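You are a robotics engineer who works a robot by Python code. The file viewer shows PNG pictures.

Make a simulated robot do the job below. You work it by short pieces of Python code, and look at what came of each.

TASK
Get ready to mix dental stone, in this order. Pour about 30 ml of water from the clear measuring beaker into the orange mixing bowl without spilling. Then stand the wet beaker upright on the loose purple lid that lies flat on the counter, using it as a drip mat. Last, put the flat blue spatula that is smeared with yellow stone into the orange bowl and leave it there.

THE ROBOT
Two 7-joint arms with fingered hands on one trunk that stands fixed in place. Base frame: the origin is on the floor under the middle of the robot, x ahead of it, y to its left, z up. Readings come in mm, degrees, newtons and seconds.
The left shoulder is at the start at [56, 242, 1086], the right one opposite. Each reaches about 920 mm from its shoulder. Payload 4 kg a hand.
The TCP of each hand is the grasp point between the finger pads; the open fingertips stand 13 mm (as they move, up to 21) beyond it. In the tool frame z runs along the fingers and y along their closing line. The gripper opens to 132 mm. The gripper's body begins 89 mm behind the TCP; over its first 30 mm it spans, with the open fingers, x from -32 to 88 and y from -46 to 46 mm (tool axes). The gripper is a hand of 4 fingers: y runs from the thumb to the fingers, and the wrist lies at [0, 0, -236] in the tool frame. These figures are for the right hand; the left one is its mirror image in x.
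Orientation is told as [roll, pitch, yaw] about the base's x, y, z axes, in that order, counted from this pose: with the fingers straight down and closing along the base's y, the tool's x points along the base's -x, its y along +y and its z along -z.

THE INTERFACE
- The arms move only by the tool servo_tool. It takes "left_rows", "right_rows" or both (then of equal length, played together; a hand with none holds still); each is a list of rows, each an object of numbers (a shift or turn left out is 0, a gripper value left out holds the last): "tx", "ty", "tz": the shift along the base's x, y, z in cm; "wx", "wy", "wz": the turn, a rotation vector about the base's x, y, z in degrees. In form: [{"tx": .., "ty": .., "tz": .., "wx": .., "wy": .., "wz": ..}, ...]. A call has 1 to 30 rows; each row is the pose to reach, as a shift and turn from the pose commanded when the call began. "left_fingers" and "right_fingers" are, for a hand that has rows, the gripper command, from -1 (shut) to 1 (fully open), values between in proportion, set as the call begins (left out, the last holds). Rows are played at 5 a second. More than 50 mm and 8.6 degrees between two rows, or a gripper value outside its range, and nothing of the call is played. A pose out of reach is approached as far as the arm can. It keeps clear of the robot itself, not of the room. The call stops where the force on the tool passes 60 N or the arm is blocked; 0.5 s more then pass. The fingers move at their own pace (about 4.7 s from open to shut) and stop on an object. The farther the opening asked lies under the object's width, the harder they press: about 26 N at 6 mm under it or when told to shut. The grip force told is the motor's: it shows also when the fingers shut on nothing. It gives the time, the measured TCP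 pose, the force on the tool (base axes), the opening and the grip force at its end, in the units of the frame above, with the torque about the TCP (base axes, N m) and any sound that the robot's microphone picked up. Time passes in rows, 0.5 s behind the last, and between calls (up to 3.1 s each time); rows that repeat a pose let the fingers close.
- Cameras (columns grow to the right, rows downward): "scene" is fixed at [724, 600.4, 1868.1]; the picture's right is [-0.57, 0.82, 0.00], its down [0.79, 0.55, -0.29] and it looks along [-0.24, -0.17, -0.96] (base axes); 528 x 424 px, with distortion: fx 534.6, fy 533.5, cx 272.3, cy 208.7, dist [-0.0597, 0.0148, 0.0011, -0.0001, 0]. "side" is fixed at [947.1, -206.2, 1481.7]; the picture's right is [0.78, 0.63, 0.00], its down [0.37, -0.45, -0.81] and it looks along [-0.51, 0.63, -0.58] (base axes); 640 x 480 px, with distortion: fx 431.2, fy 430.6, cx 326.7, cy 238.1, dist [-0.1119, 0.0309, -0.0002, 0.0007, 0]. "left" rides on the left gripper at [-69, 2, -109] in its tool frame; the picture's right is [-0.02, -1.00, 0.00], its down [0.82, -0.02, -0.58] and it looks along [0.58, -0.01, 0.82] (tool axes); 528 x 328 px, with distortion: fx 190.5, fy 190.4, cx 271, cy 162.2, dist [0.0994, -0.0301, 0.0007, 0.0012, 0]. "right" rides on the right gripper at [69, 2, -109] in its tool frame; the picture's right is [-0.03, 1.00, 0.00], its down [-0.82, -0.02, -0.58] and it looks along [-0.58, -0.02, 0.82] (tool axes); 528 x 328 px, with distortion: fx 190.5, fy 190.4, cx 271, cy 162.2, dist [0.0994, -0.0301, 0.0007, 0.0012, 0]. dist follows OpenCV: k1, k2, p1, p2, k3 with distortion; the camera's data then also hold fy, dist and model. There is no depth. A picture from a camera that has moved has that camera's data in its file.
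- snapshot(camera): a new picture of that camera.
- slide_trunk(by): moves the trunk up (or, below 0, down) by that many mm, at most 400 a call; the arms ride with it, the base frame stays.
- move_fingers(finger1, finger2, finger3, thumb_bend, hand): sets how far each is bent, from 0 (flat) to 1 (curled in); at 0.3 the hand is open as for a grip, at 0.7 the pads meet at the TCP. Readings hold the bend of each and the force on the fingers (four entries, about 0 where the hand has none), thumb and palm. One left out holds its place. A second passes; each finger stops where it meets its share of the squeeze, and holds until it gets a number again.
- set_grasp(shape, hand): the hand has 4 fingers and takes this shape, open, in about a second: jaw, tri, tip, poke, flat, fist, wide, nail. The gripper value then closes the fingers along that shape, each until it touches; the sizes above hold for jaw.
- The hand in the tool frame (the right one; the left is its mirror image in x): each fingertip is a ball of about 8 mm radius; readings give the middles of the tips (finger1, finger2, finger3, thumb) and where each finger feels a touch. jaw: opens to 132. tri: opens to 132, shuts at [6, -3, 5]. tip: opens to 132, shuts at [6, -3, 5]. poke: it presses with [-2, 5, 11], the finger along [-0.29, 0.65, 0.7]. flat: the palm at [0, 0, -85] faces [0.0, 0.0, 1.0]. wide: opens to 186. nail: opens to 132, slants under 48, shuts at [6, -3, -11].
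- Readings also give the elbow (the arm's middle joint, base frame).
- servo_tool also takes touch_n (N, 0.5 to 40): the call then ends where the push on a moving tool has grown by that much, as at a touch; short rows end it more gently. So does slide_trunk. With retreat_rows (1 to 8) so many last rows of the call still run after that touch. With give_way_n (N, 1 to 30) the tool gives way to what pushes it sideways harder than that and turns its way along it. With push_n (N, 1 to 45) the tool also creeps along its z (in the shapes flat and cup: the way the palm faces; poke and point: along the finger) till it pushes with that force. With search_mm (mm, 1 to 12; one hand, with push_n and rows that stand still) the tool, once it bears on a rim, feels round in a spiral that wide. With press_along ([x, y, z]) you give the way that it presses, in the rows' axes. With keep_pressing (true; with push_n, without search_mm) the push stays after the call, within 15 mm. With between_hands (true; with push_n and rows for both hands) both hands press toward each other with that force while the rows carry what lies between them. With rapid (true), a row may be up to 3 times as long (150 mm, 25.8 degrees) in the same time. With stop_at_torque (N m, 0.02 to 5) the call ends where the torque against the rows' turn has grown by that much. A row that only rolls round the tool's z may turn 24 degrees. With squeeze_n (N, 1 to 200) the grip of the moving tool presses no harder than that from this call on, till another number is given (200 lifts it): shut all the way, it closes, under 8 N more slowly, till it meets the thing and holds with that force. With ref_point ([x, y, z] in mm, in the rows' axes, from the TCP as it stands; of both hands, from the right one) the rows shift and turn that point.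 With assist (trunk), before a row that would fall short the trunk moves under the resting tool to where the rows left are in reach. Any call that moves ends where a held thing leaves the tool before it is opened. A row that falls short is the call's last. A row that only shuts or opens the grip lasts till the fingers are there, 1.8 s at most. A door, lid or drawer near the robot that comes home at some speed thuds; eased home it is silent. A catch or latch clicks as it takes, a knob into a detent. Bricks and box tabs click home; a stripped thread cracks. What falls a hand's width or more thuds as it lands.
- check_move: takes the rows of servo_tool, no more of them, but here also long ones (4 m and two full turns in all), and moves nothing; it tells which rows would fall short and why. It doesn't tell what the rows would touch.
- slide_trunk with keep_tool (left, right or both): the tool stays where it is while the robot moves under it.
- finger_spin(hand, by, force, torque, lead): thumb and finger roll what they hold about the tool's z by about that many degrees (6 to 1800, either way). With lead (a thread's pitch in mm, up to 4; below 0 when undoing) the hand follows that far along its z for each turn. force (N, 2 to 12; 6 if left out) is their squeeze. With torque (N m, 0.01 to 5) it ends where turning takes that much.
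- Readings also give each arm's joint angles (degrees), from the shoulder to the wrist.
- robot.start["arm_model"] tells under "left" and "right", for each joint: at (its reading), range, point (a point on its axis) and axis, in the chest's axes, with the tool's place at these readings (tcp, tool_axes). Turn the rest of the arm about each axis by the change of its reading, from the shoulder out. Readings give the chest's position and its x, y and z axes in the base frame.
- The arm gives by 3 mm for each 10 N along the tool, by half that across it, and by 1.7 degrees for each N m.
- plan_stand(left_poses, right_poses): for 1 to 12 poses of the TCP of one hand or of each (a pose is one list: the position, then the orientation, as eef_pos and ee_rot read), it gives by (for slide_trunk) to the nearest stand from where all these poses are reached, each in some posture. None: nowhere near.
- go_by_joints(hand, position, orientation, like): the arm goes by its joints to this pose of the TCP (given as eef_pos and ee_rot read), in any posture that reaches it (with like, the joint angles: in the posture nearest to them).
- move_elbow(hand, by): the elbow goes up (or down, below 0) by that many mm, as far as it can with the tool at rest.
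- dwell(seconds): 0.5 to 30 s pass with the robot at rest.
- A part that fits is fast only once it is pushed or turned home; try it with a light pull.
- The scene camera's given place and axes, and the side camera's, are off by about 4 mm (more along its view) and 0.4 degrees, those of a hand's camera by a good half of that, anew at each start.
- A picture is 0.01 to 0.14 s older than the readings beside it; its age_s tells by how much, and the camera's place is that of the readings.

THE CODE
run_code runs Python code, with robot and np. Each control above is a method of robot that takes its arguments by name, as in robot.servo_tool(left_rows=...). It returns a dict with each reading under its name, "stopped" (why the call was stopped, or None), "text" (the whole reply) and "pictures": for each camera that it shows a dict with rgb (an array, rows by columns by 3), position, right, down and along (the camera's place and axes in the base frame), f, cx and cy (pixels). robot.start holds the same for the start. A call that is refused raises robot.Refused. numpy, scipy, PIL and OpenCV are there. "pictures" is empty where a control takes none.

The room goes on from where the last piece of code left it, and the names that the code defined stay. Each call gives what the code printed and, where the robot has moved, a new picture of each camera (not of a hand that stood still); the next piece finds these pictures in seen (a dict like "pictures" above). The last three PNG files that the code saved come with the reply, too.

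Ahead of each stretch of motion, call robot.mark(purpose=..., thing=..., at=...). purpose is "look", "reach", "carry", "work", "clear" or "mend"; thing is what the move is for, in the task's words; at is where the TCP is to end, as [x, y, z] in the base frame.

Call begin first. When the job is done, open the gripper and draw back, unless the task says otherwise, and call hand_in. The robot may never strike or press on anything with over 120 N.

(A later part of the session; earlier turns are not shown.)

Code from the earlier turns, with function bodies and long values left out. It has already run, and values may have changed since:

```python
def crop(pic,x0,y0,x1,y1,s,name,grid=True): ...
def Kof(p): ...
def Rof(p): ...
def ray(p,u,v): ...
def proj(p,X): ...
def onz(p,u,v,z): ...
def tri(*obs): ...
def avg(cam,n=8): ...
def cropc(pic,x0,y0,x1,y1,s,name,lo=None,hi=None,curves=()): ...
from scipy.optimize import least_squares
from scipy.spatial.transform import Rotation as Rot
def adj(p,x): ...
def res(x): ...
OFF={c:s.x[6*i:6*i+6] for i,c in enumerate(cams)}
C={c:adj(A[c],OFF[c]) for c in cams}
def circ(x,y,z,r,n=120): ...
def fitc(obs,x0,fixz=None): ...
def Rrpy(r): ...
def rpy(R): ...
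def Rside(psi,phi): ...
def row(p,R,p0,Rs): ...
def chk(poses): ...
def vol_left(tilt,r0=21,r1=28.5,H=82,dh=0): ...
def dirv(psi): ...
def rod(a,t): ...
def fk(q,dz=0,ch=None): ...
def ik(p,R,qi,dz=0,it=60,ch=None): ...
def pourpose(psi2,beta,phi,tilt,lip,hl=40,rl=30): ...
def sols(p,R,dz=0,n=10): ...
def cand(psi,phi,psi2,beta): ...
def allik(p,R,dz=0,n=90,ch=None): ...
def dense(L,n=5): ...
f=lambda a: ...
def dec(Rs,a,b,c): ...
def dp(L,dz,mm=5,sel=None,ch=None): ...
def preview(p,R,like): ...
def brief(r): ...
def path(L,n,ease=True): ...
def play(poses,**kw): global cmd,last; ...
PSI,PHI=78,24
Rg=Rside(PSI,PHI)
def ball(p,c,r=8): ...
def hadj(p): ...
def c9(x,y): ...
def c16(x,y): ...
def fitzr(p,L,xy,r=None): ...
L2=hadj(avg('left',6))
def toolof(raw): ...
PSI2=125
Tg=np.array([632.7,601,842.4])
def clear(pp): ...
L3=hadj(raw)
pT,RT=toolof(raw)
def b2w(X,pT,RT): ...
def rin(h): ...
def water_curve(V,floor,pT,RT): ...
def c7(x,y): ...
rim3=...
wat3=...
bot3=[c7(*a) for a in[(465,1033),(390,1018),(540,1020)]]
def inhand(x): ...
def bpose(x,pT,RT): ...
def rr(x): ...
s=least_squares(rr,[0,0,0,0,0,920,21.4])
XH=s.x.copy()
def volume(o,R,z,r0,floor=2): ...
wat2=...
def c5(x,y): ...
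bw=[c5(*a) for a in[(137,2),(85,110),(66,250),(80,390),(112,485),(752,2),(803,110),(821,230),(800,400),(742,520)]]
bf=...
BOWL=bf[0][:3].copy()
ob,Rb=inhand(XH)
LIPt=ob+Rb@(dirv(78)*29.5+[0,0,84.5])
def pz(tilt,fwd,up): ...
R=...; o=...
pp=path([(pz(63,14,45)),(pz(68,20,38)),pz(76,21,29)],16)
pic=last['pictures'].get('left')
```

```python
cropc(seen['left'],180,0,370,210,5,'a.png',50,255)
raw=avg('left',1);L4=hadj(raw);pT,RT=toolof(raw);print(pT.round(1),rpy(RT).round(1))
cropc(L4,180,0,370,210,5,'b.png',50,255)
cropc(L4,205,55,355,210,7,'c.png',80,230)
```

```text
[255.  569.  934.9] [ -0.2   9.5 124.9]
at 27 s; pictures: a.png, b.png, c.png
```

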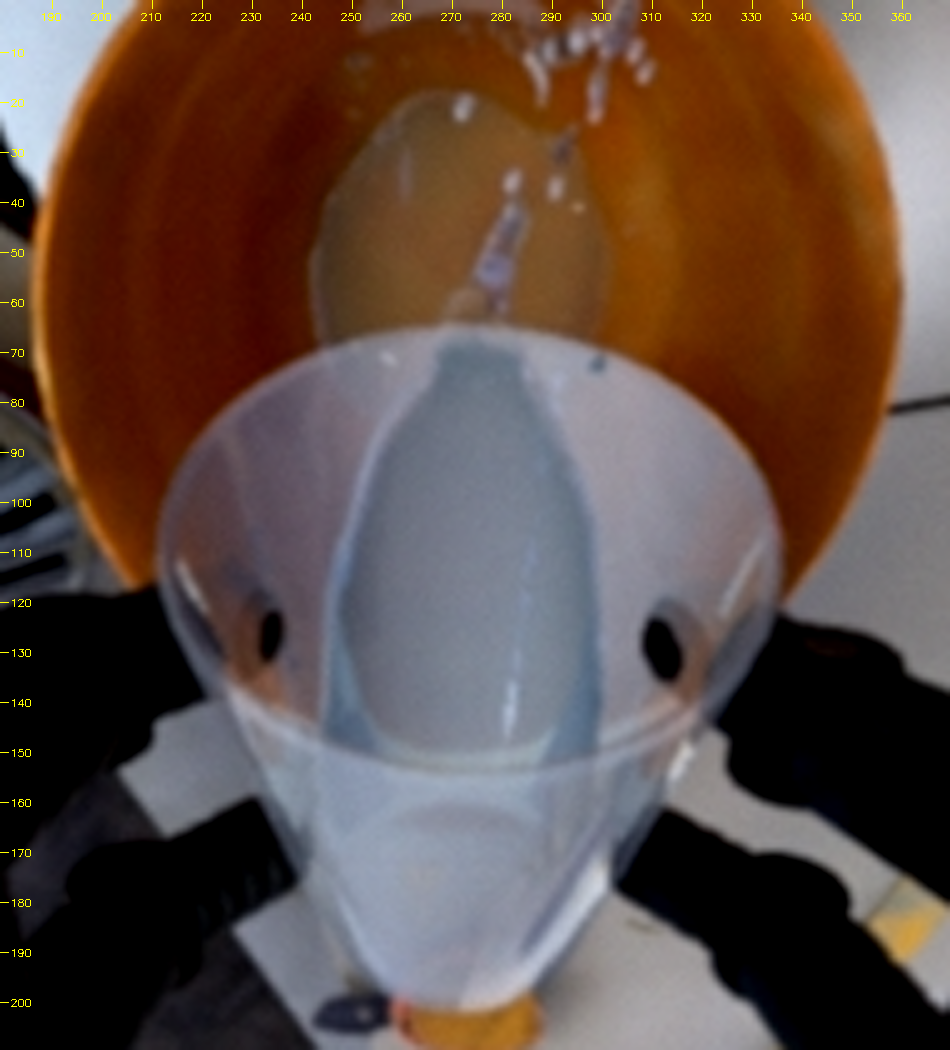

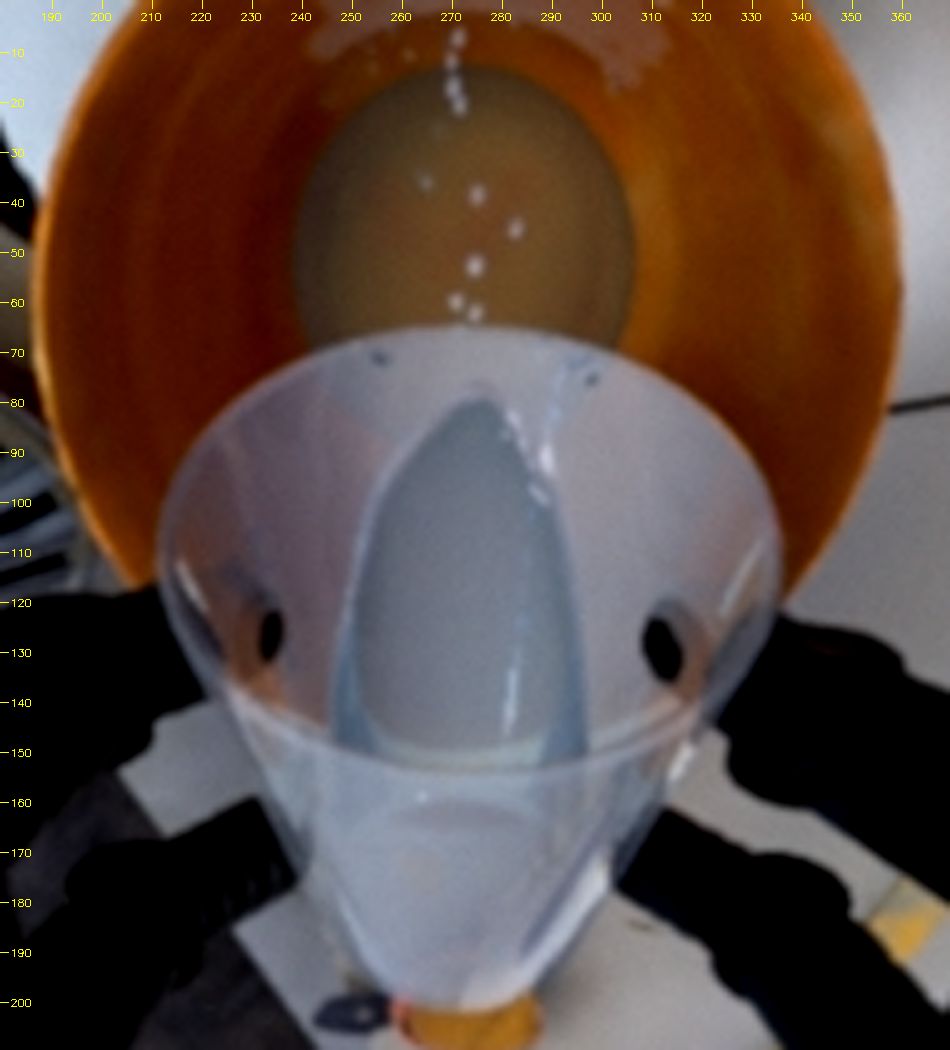

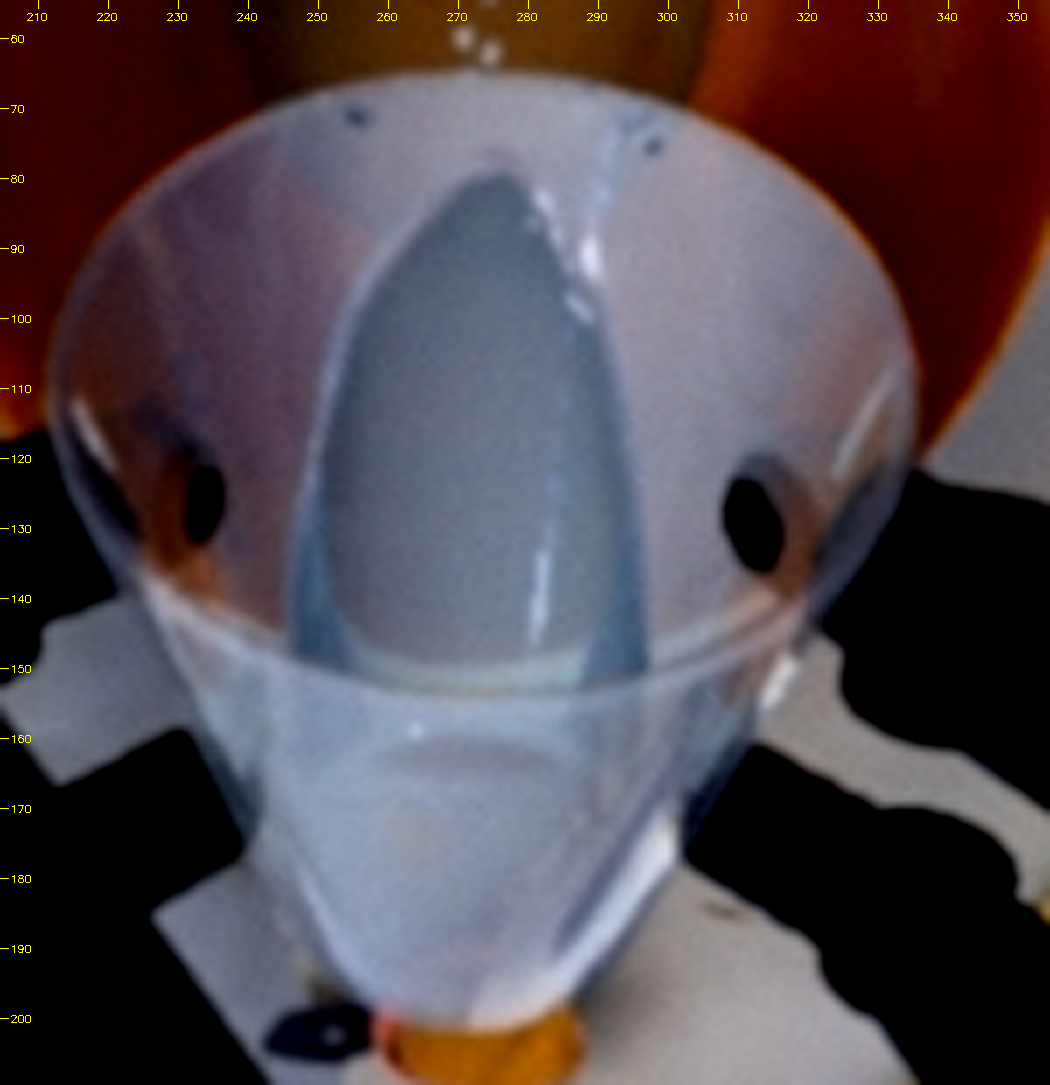

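```python
raw=avg('left',2);L5=hadj(raw)
wat4=[c7(*a) for a in[(495,165),(420,220),(350,300),(315,440),(290,560),(285,650),(560,230),(610,320),(635,470),(650,600),(652,665)]]
o,R=bpose(XH,pT,RT);print('tilt',np.degrees(np.arccos(R[2,2])))
def lev(V,o,R,r0=22.2):
    from scipy.optimize import brentq
    return brentq(lambda z:volume(o,R,z,r0)-V,o[2]-60,o[2]+90)
def wcurve(V,o,R,r0=22.2):
    z=lev(V,o,R,r0);S=np.concatenate([circ(0,0,h,r0+(28.9-r0)*h/84.5,500) for h in np.arange(2,84.5,.7)]+[circ(0,0,2,r_,400) for r_ in np.arange(1,r0,.5)])@R.T+o
    return S[abs(S[:,2]-z)<.08]
s=least_squares(lambda x:[(lambda q:np.hypot(*q[:2])-(22.2+6.7*q[2]/84.5))(R.T@(onz(L4,u,v,x[0])-o)) for u,v in wat4],[912.]);print(s.x,s.fun.round(1),volume(o,R,s.x[0],22.2),'lip z',(RT@LIPt+pT)[2])
cropc(L5,205,55,355,210,7,'c.png',80,230,[(wcurve(8,o,R),(255,0,0)),(wcurve(12,o,R),(0,200,0)),(wcurve(16,o,R),(0,0,255))])
cropc(L5,180,0,370,210,5,'b.png',50,255)
```

```text
tilt 74.14711291232418
[913.29911214] [-0.2 -0.7  0.  -0.1  0.6  0.7 -0.4 -0.  -0.3  0.3  0.6] 16.640412122784696 lip z 913.754837884468
at 27 s; pictures: c.png, b.png
```

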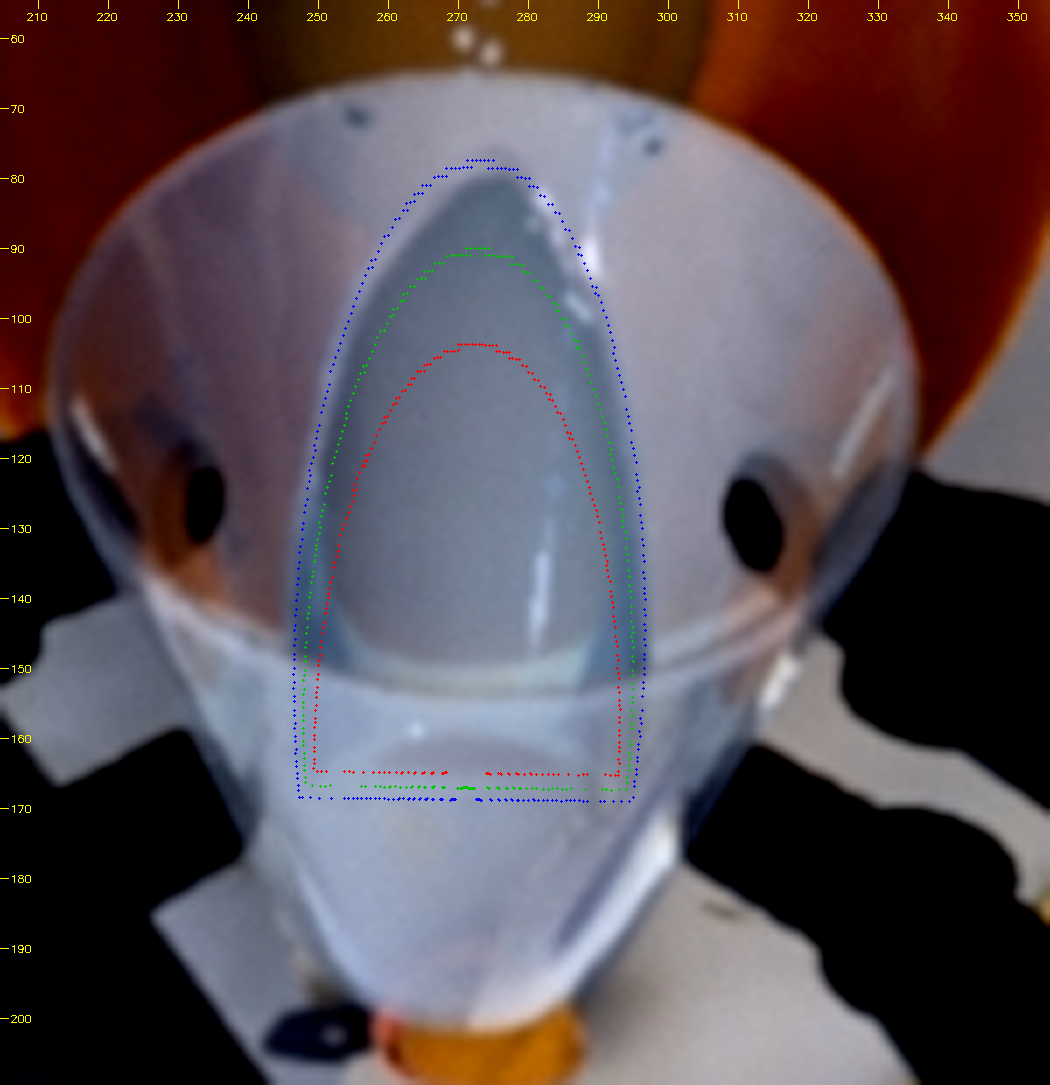

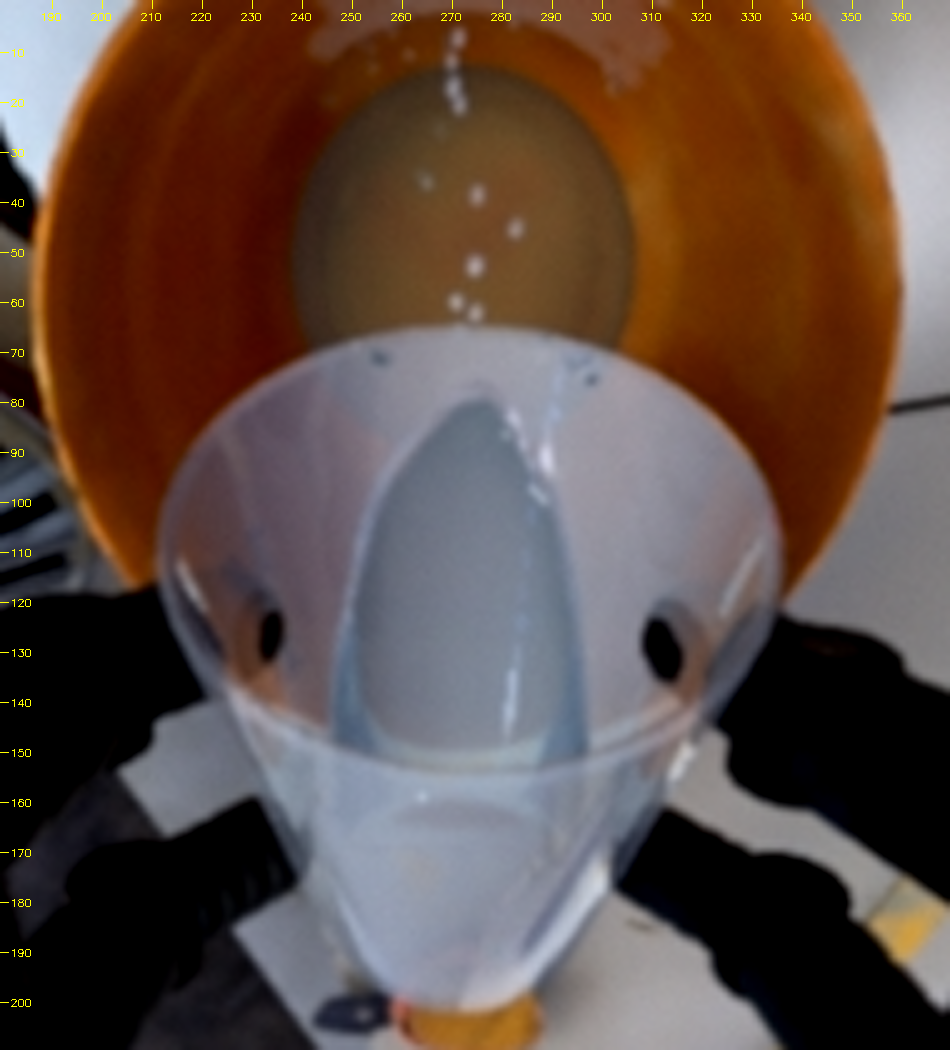

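```python
play(path([pz(77.3,20,28)],3))
```

```text
stopped None
t 27.8
left_eef_pos [254.5, 567.6, 934.3]
left_ee_rot [0.0, 10.9, 125.0]
left_ft_force [-0.5, -0.2, -0.5]
left_wrist_torque [0.0, 0.0, -0.01]
left_width 46.7
left_gripper_force 12.6
left_finger forces [11.1, 10.7, 9.7, 0.0, 12.0, 0.0]
left_fingertips [[-18.2, 33.3, 4.7], [17.1, 31.0, 4.9], [18.0, -29.5, 4.9], [-19.1, -29.1, 5.2]]
left_joint angles [116.6, 119.0, -113.3, 115.5, -92.1, 87.0, 33.5]
left_elbow [-99.0, 564.3, 1157.0]
chest position [12.2, 0.1, 1228.3]
>> left_touch: [[-18.2, 27.6, 4.2], [17.6, 26.1, 6.3], [18.1, -24.5, 6.1], [-18.1, -25.6, 3.8]]
>> left joints allow a turn about the tool's z of: [200.0, -140.0]
cmd [256.1 568.8 933.2] [ -0.   11.3 125. ]
at 28 s; pictures: scene, side
```

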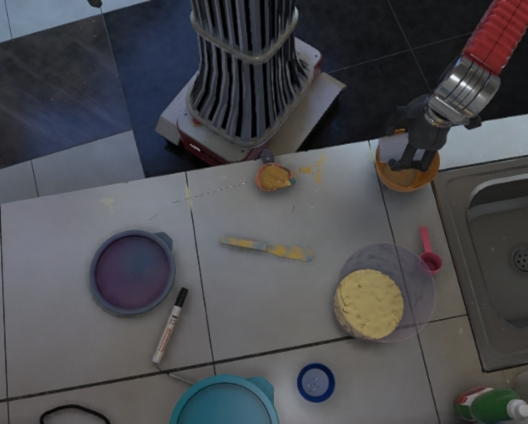

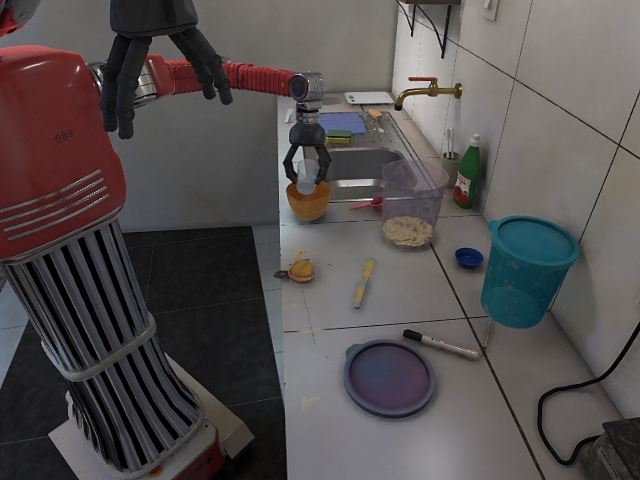

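```python
raw=avg('left',3);L5=hadj(raw);pT,RT=toolof(raw);o,R=bpose(XH,pT,RT);print('tilt',np.degrees(np.arccos(R[2,2])))
cropc(L5,205,55,355,210,7,'c.png',80,230,[(wcurve(8,o,R),(255,0,0)),(wcurve(12,o,R),(0,200,0)),(wcurve(16,o,R),(0,0,255))])
cropc(L5,180,0,370,210,5,'b.png',50,255)
```

```text
tilt 75.59780822537132
at 30 s; pictures: c.png, b.png
```

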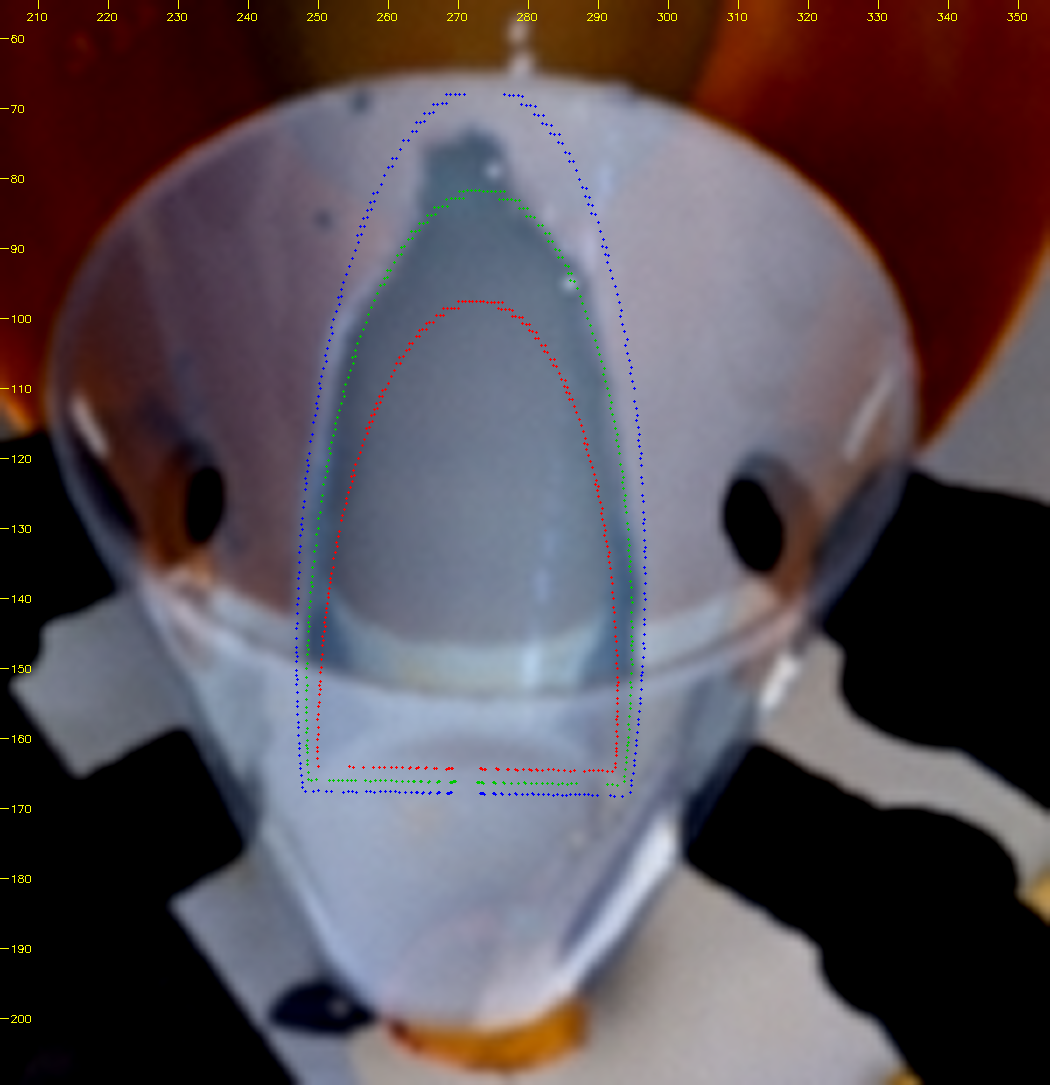

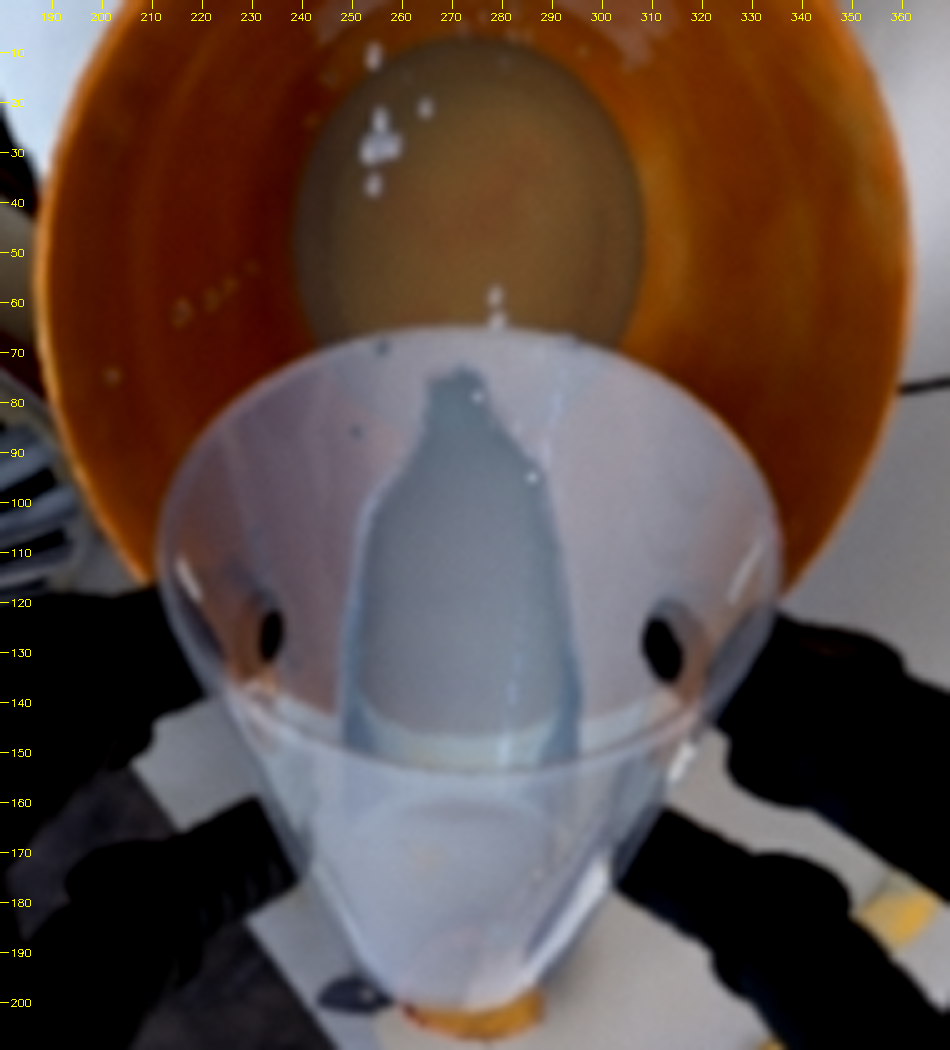

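```python
pp=path([pz(66,13,42),pz(45,-10,72)],9);print(clear(pp))
robot.mark(purpose='work',thing='end the pour into the orange mixing bowl',at=pp[-1][0].tolist())
play(pp)
```

```text
[(13, 166), (13, 165), (12, 165), (12, 164), (12, 164), (14, 164), (15, 164), (17, 164), (18, 163)]
stopped None
t 31.6
left_eef_pos [275.5, 540.1, 951.1]
left_ee_rot [-0.2, -21.1, 125.0]
left_ft_force [-0.3, -0.4, -0.4]
left_wrist_torque [-0.01, 0.03, 0.0]
left_width 46.7
left_gripper_force 11.9
left_finger forces [11.2, 10.7, 9.7, 0.1, 12.1, 0.0]
left_fingertips [[-18.2, 33.3, 4.7], [17.1, 31.0, 4.9], [18.0, -29.5, 4.9], [-19.1, -29.1, 5.2]]
left_joint angles [107.8, 96.5, -114.2, 124.2, -106.3, 102.4, 62.9]
left_elbow [22.4, 596.4, 1212.7]
chest position [12.5, 0.1, 1228.3]
>> left_touch: [[-17.7, 28.5, 3.5], [16.7, 25.8, 6.0], [17.8, -24.6, 5.5], [-17.2, -25.7, 4.0]]
>> left joints allow a turn about the tool's z of: [230.0, -110.0]
cmd [276.  540.3 948.7] [ -0. -21. 125.]
at 32 s; pictures: scene, left, side
```

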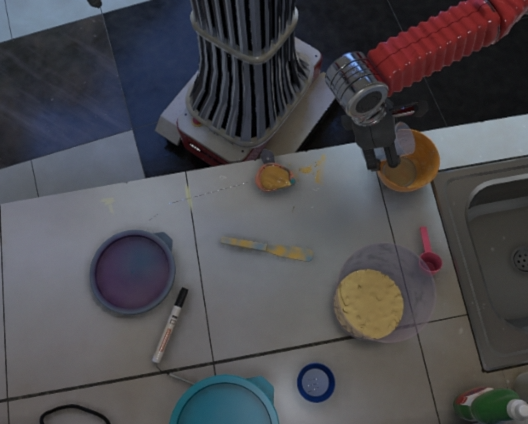

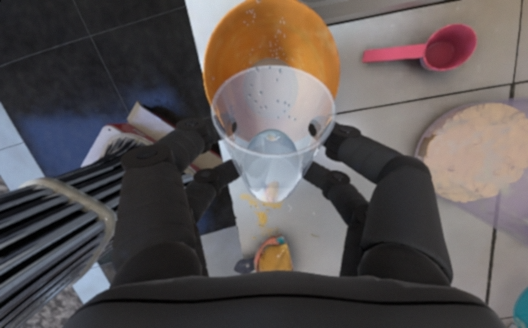

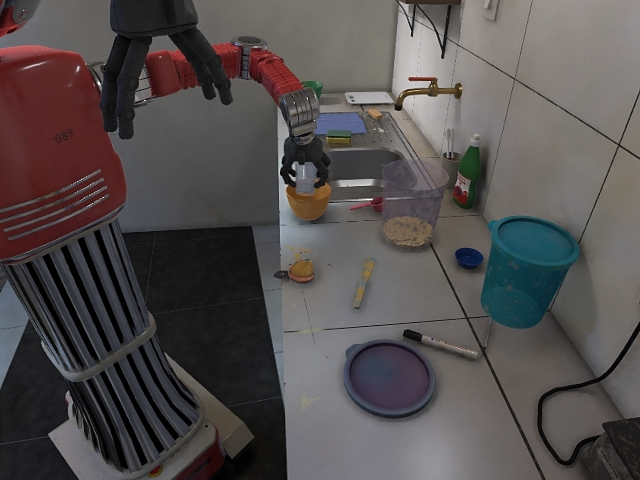

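```python
raw=avg('left',4);L6=hadj(raw);pT,RT=toolof(raw);o,R=bpose(XH,pT,RT);print('tilt',np.degrees(np.arccos(R[2,2])))
cropc(L6,205,55,355,210,7,'c.png',80,255,[(wcurve(8,o,R),(255,0,0)),(wcurve(12,o,R),(0,200,0)),(wcurve(16,o,R),(0,0,255))])
print(onz(C['scene'],131.8,271.7,801))
for psi in (30,45,60):
    Rl=Rside(psi,PHI)
    print(psi,chk([pz(28,-70,95),(np.array([450,440,955.]),Rside(95,PHI+4)),(np.array([722,256,885.]),Rl),(np.array([722,256,840.]),Rl)])['text'].split('\n')[0])
```

```text
tilt 43.450194720652085
[728.07719949 258.20178126 801.        ]
30 every row is in reach
45 every row is in reach
60 every row is in reach
at 32 s; pictures: scene, side, c.png
```

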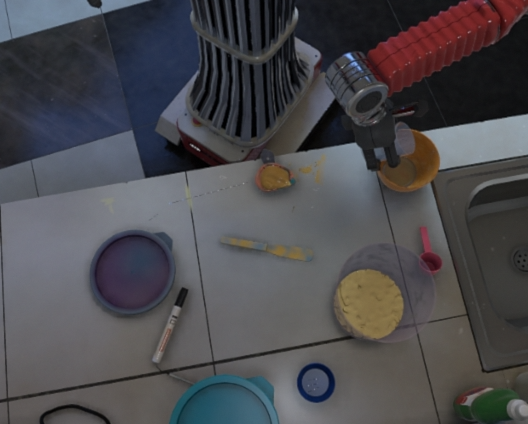

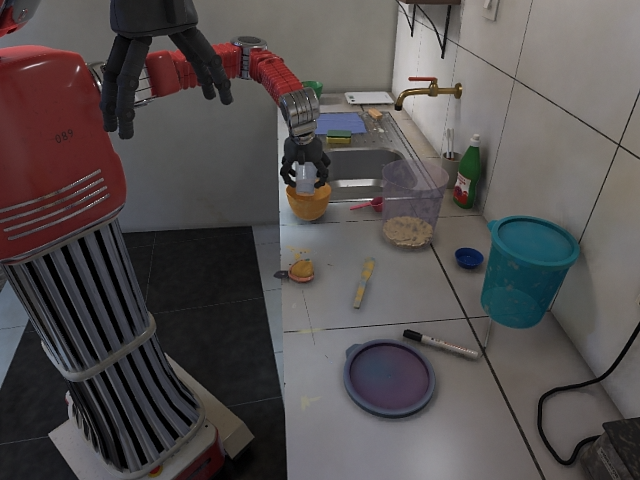

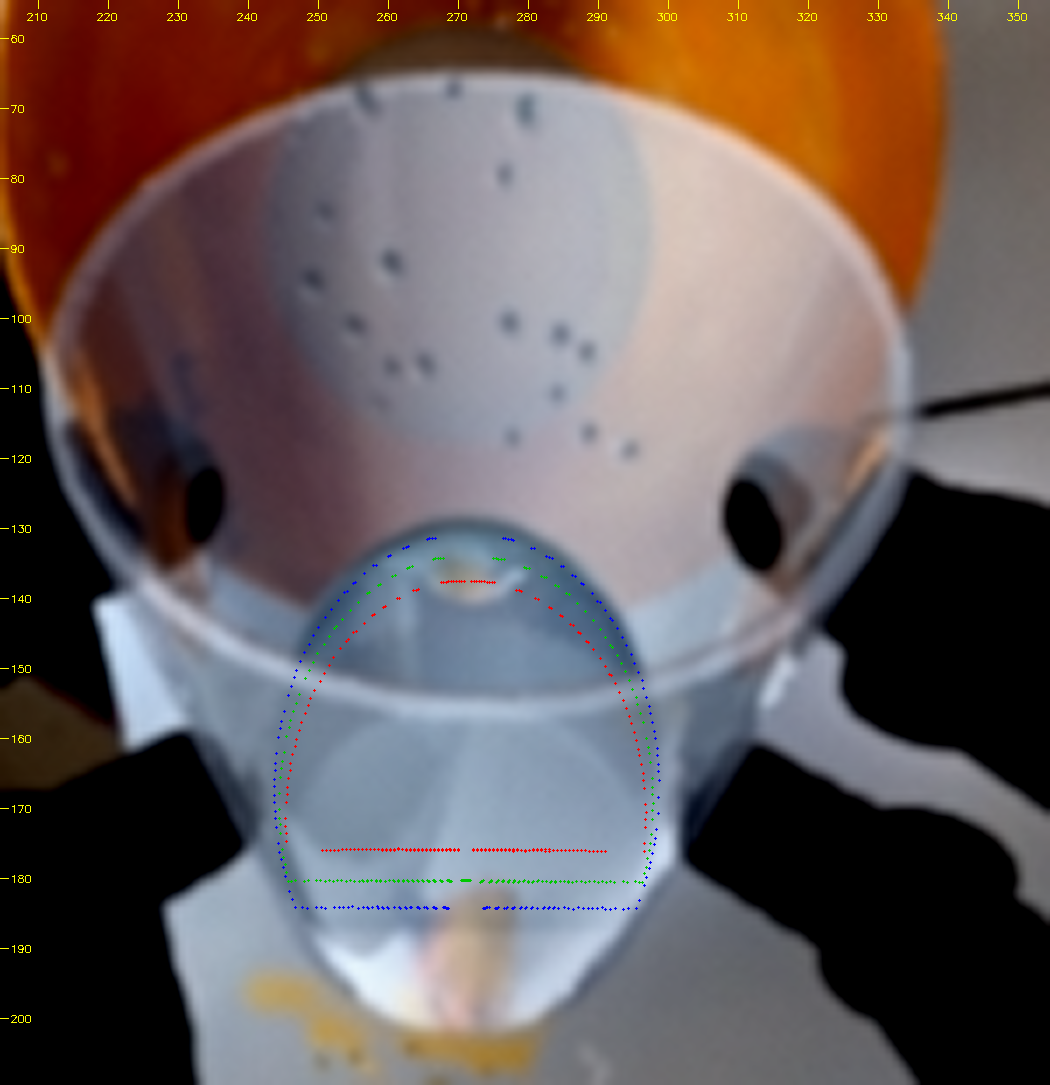

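```python
robot.dwell(seconds=1.5)
raw=avg('left',5);L7=hadj(raw);pT,RT=toolof(raw);o,R=bpose(XH,pT,RT)
cropc(L7,230,115,315,205,12,'a.png',100,245)
cropc(L7,205,40,355,210,6,'b.png',80,255,[(wcurve(16,o,R),(0,0,255)),(wcurve(20,o,R),(255,0,0))])
S7=adj(avg('scene',4),OFF['scene']);cropc(S7,365,120,445,200,12,'c.png',20,190)
```

```text
at 34 s; pictures: scene, side, a.png, b.png, c.png
```

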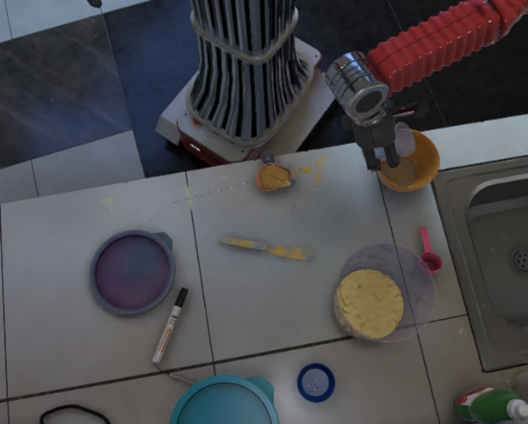

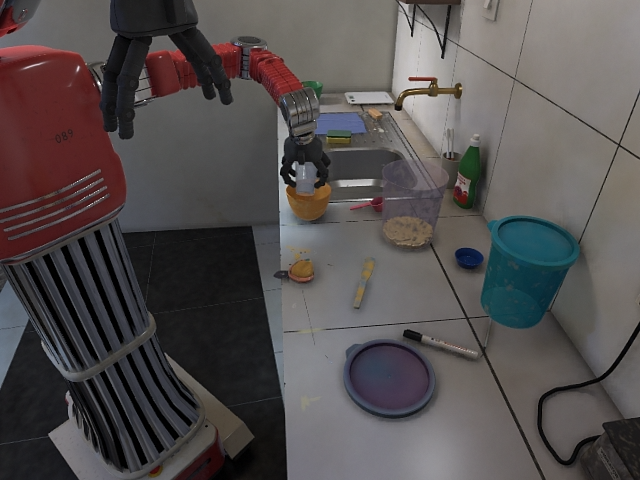

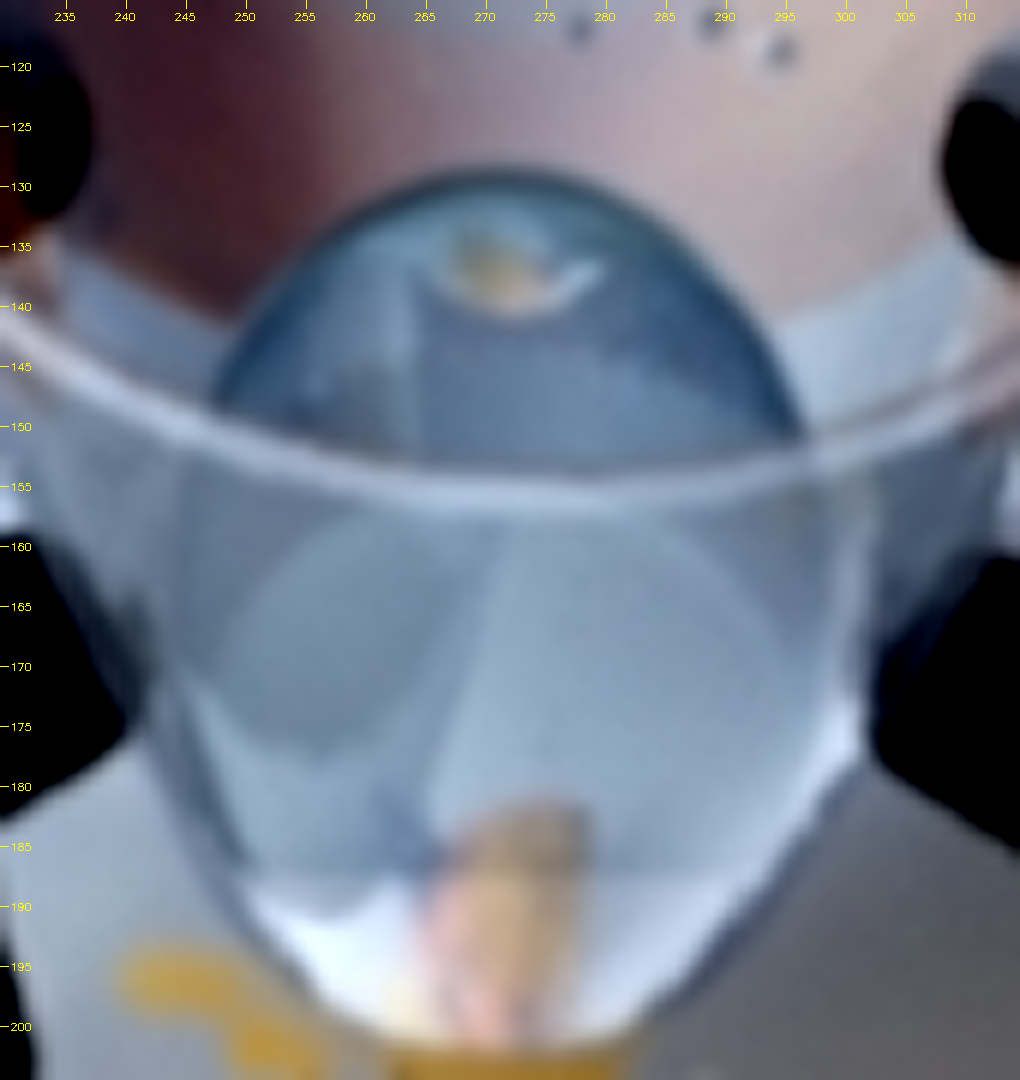

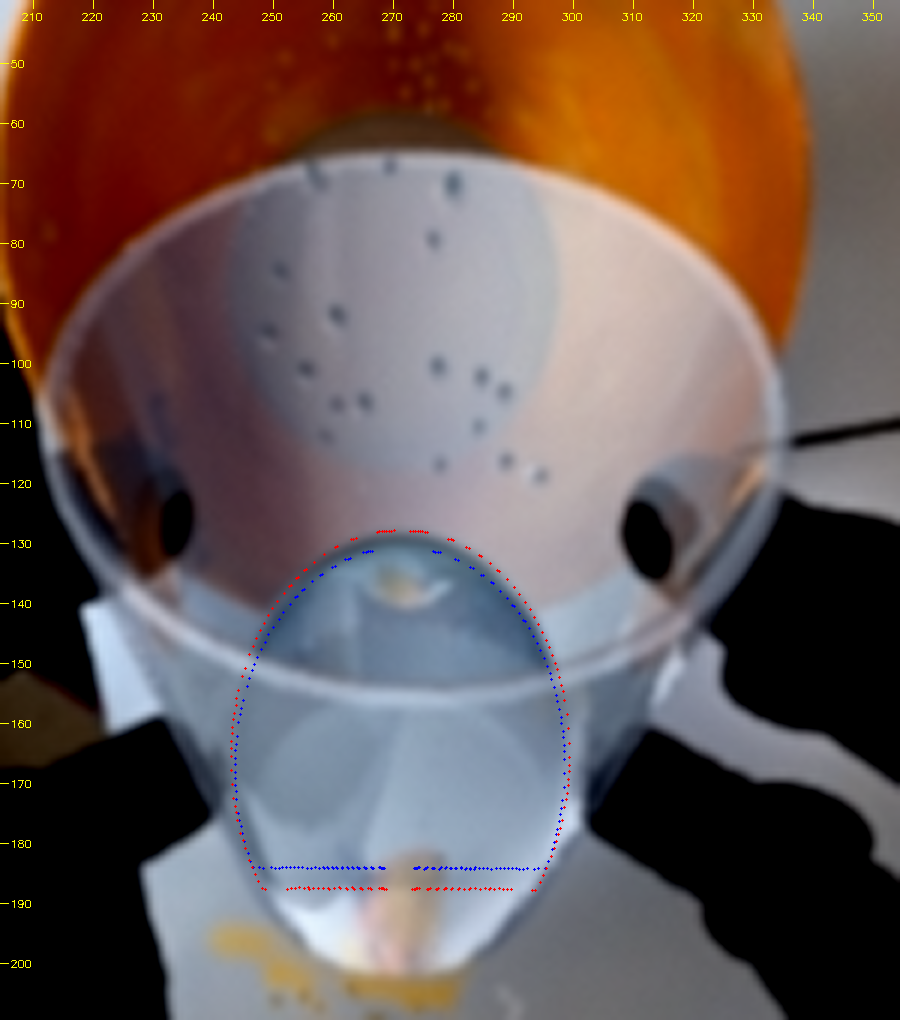

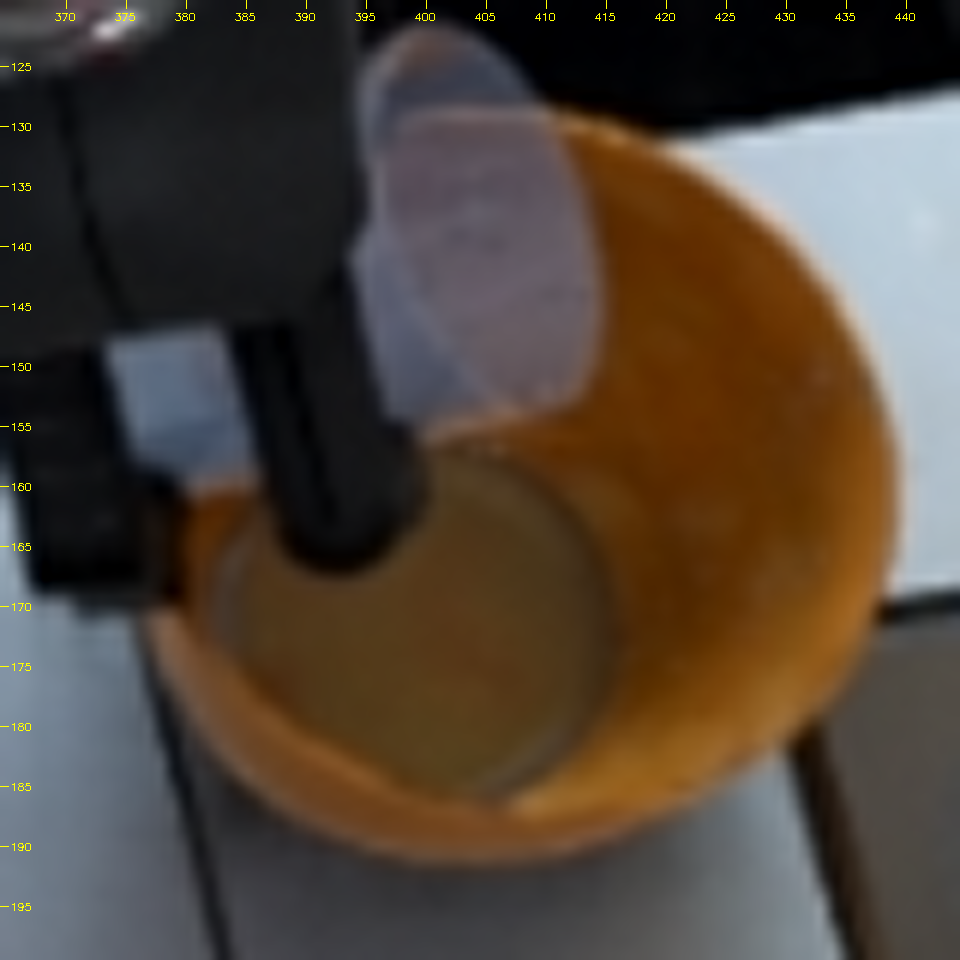

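```python
def c6(x,y): return (205+x/6-.5,40+y/6-.5)
def c12(x,y): return (365+x/12-.5,120+y/12-.5)
def c5b(x,y): return (180+x/5-.5,y/5-.5)
pool7=[c6(*a) for a in[(395,112),(228,290),(560,290),(400,472),(300,148),(490,150),(270,405),(520,410)]]
pool5=[c5b(*a) for a in[(470,37),(295,240),(645,230),(345,100),(600,100),(308,335),(625,335)]]
poolS=[c12(*a) for a in[(213,615),(620,630),(500,462),(570,510),(560,765),(250,520)]]
print('pool',fitc([(L7,pool7),(L5,pool5),(S7,poolS)],[238,589,810,36]),fitc([(L7,pool7),(L5,pool5)],[238,589,810,36]))
cropc(L3,235,35,315,120,10,'a.png',40,220)
cropc(C['scene'],365,120,445,200,12,'c.png',20,190)
cropc(C['side'],280,170,336,226,16,'b.png',20,190)
```

```text
pool (array([240.8, 586.4, 817.7,  34.6]), np.float64(2.79)) (array([241.6, 583.6, 813. ,  35.4]), np.float64(0.68))
at 34 s; pictures: a.png, c.png, b.png
```

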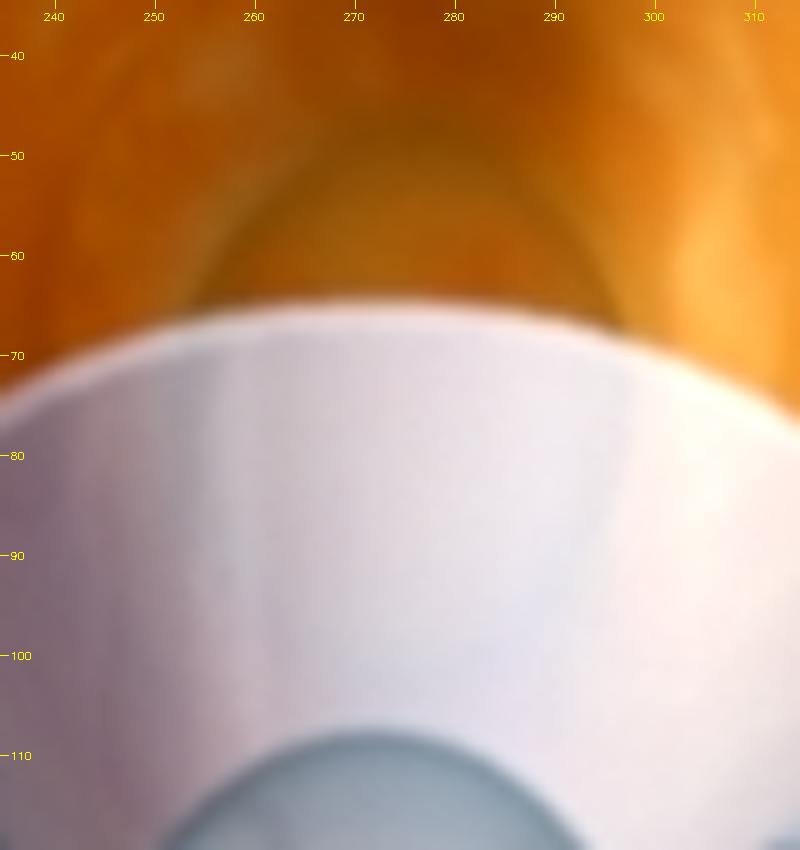

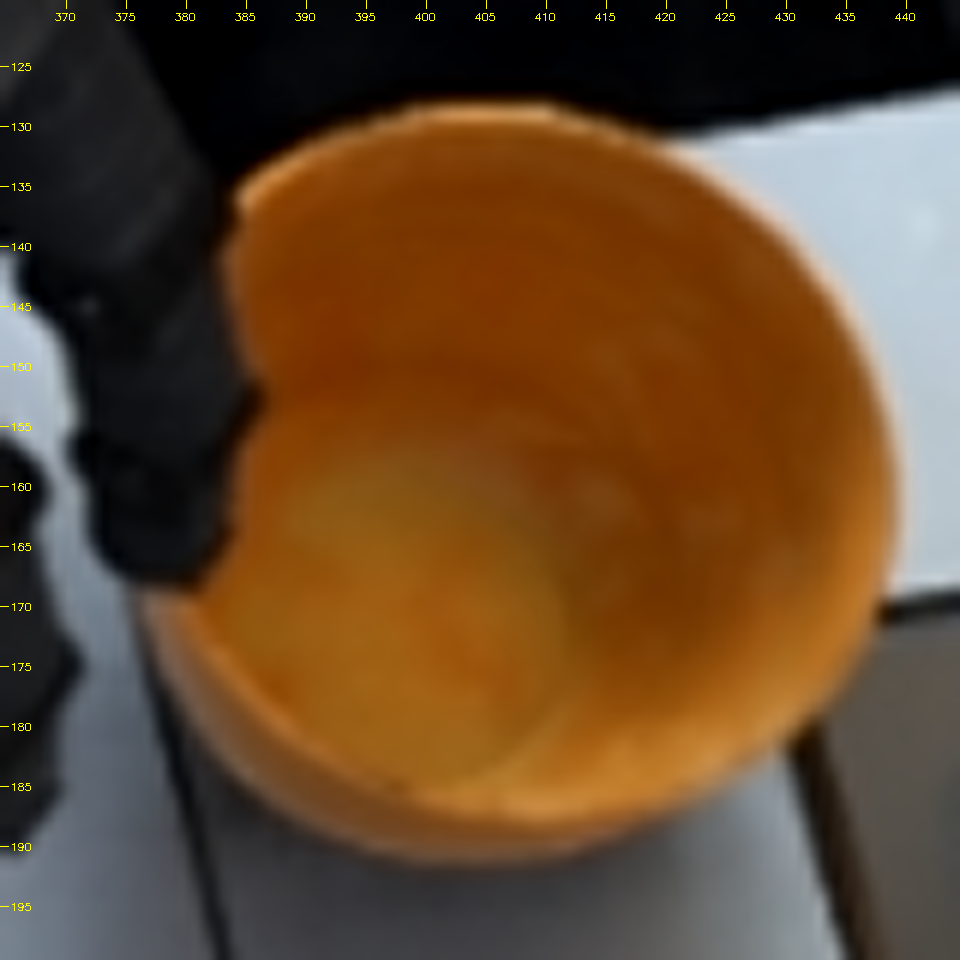

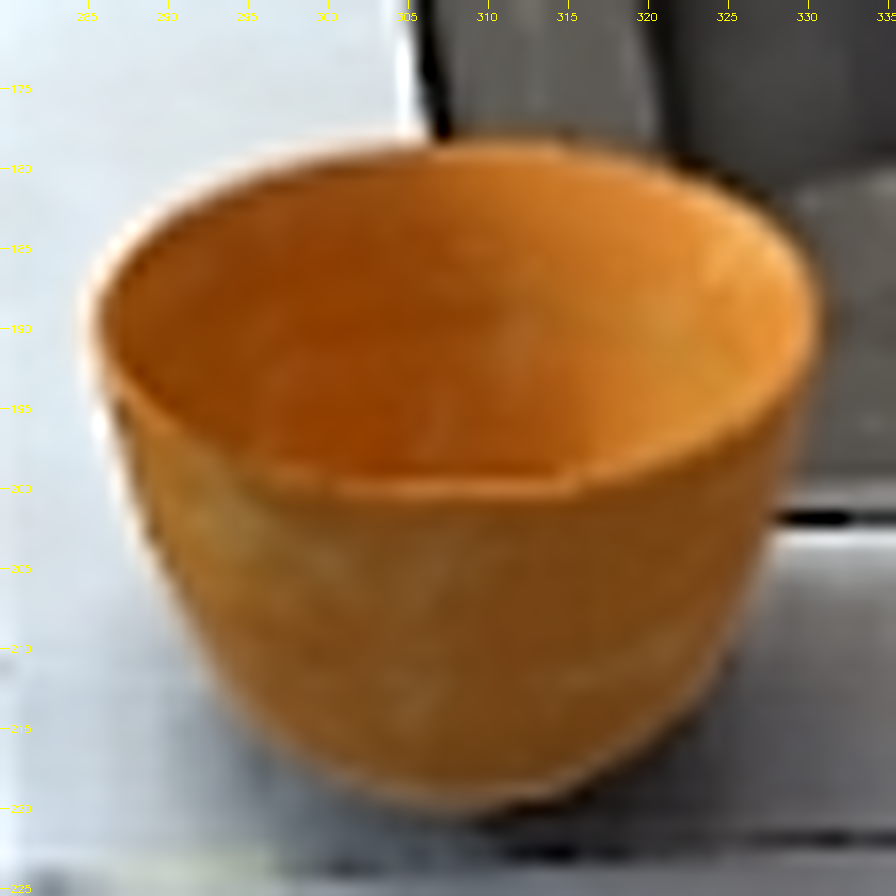

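```python
pp=path([pz(60,6,51),pz(70,14,37),pz(80,14,26)],16);print(clear(pp))
robot.mark(purpose='work',thing='pour water from the beaker into the orange mixing bowl',at=pp[-1][0].tolist())
play(pp)
robot.dwell(seconds=3.5)
L8=robot.snapshot(camera='left')['pictures']['left'];cropc(L8,180,0,370,210,5,'a.png',50,255)
pp=path([pz(66,10,43),pz(45,-10,72)],10);print(clear(pp))
robot.mark(purpose='work',thing='end the pour into the orange mixing bowl',at=pp[-1][0].tolist())
play(pp)
raw=avg('left',5);L7=hadj(raw);pT,RT=toolof(raw);o,R=bpose(XH,pT,RT)
cropc(L7,230,115,315,205,12,'b.png',100,245,[(wcurve(10,o,R),(255,0,0)),(wcurve(13,o,R),(0,200,0)),(wcurve(16,o,R),(0,0,255))])
cropc(L7,205,40,355,210,6,'c.png',80,255)
```

```text
[(17, 163), (17, 164), (16, 164), (16, 164), (15, 164), (14, 164), (14, 164), (13, 164), (13, 165), (12, 165), (13, 165), (14, 165), (15, 165), (16, 165), (16, 165), (16, 165)]
stopped None
t 37.3
left_eef_pos [260.1, 563.6, 934.3]
left_ee_rot [-0.1, 13.9, 125.0]
left_ft_force [-0.1, -0.1, -1.3]
left_wrist_torque [-0.01, 0.0, 0.0]
left_width 46.1
left_gripper_force 12.1
left_finger forces [11.1, 10.9, 10.2, 0.1, 12.5, 0.0]
left_fingertips [[-18.2, 32.2, 5.6], [17.1, 31.0, 4.9], [18.0, -29.5, 4.9], [-19.3, -30.5, 5.5]]
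left_joint angles [116.2, 119.2, -113.2, 114.6, -89.6, 85.1, 32.1]
left_elbow [-102.1, 567.7, 1157.3]
chest position [13.3, -0.4, 1226.7]
>> left_touch: [[-18.5, 26.3, 4.4], [16.7, 26.0, 6.0], [17.8, -23.9, 5.6], [-18.1, -26.3, 2.7]]
>> left joints allow a turn about the tool's z of: [200.0, -140.0]
cmd [258.9 564.8 933.4] [  0.  14. 125.]
[(16, 165), (15, 165), (14, 165), (14, 165), (13, 164), (14, 164), (15, 164), (16, 164), (17, 164), (18, 163)]
stopped None
t 45.0
left_eef_pos [274.3, 539.7, 950.6]
left_ee_rot [0.2, -21.3, 124.9]
left_ft_force [-0.2, -0.3, -0.4]
left_wrist_torque [-0.01, -0.04, 0.0]
left_width 46.1
left_gripper_force 12.0
left_finger forces [11.2, 11.5, 11.1, 0.1, 12.3, 0.0]
left_fingertips [[-18.2, 32.2, 5.6], [17.1, 31.0, 4.9], [18.0, -29.5, 4.9], [-18.2, -31.4, 5.1]]
left_joint angles [106.5, 96.4, -112.6, 124.1, -105.8, 102.6, 62.9]
left_elbow [22.4, 598.0, 1215.4]
chest position [13.5, -0.4, 1226.7]
>> left_touch: [[-17.4, 27.4, 3.4], [17.0, 26.1, 6.1], [18.0, -22.9, 6.6], [-18.3, -25.8, 3.0]]
>> left joints allow a turn about the tool's z of: [230.0, -110.0]
cmd [276.  540.3 948.7] [  0. -21. 125.]
at 46 s; pictures: scene, side, a.png, b.png, c.png
```

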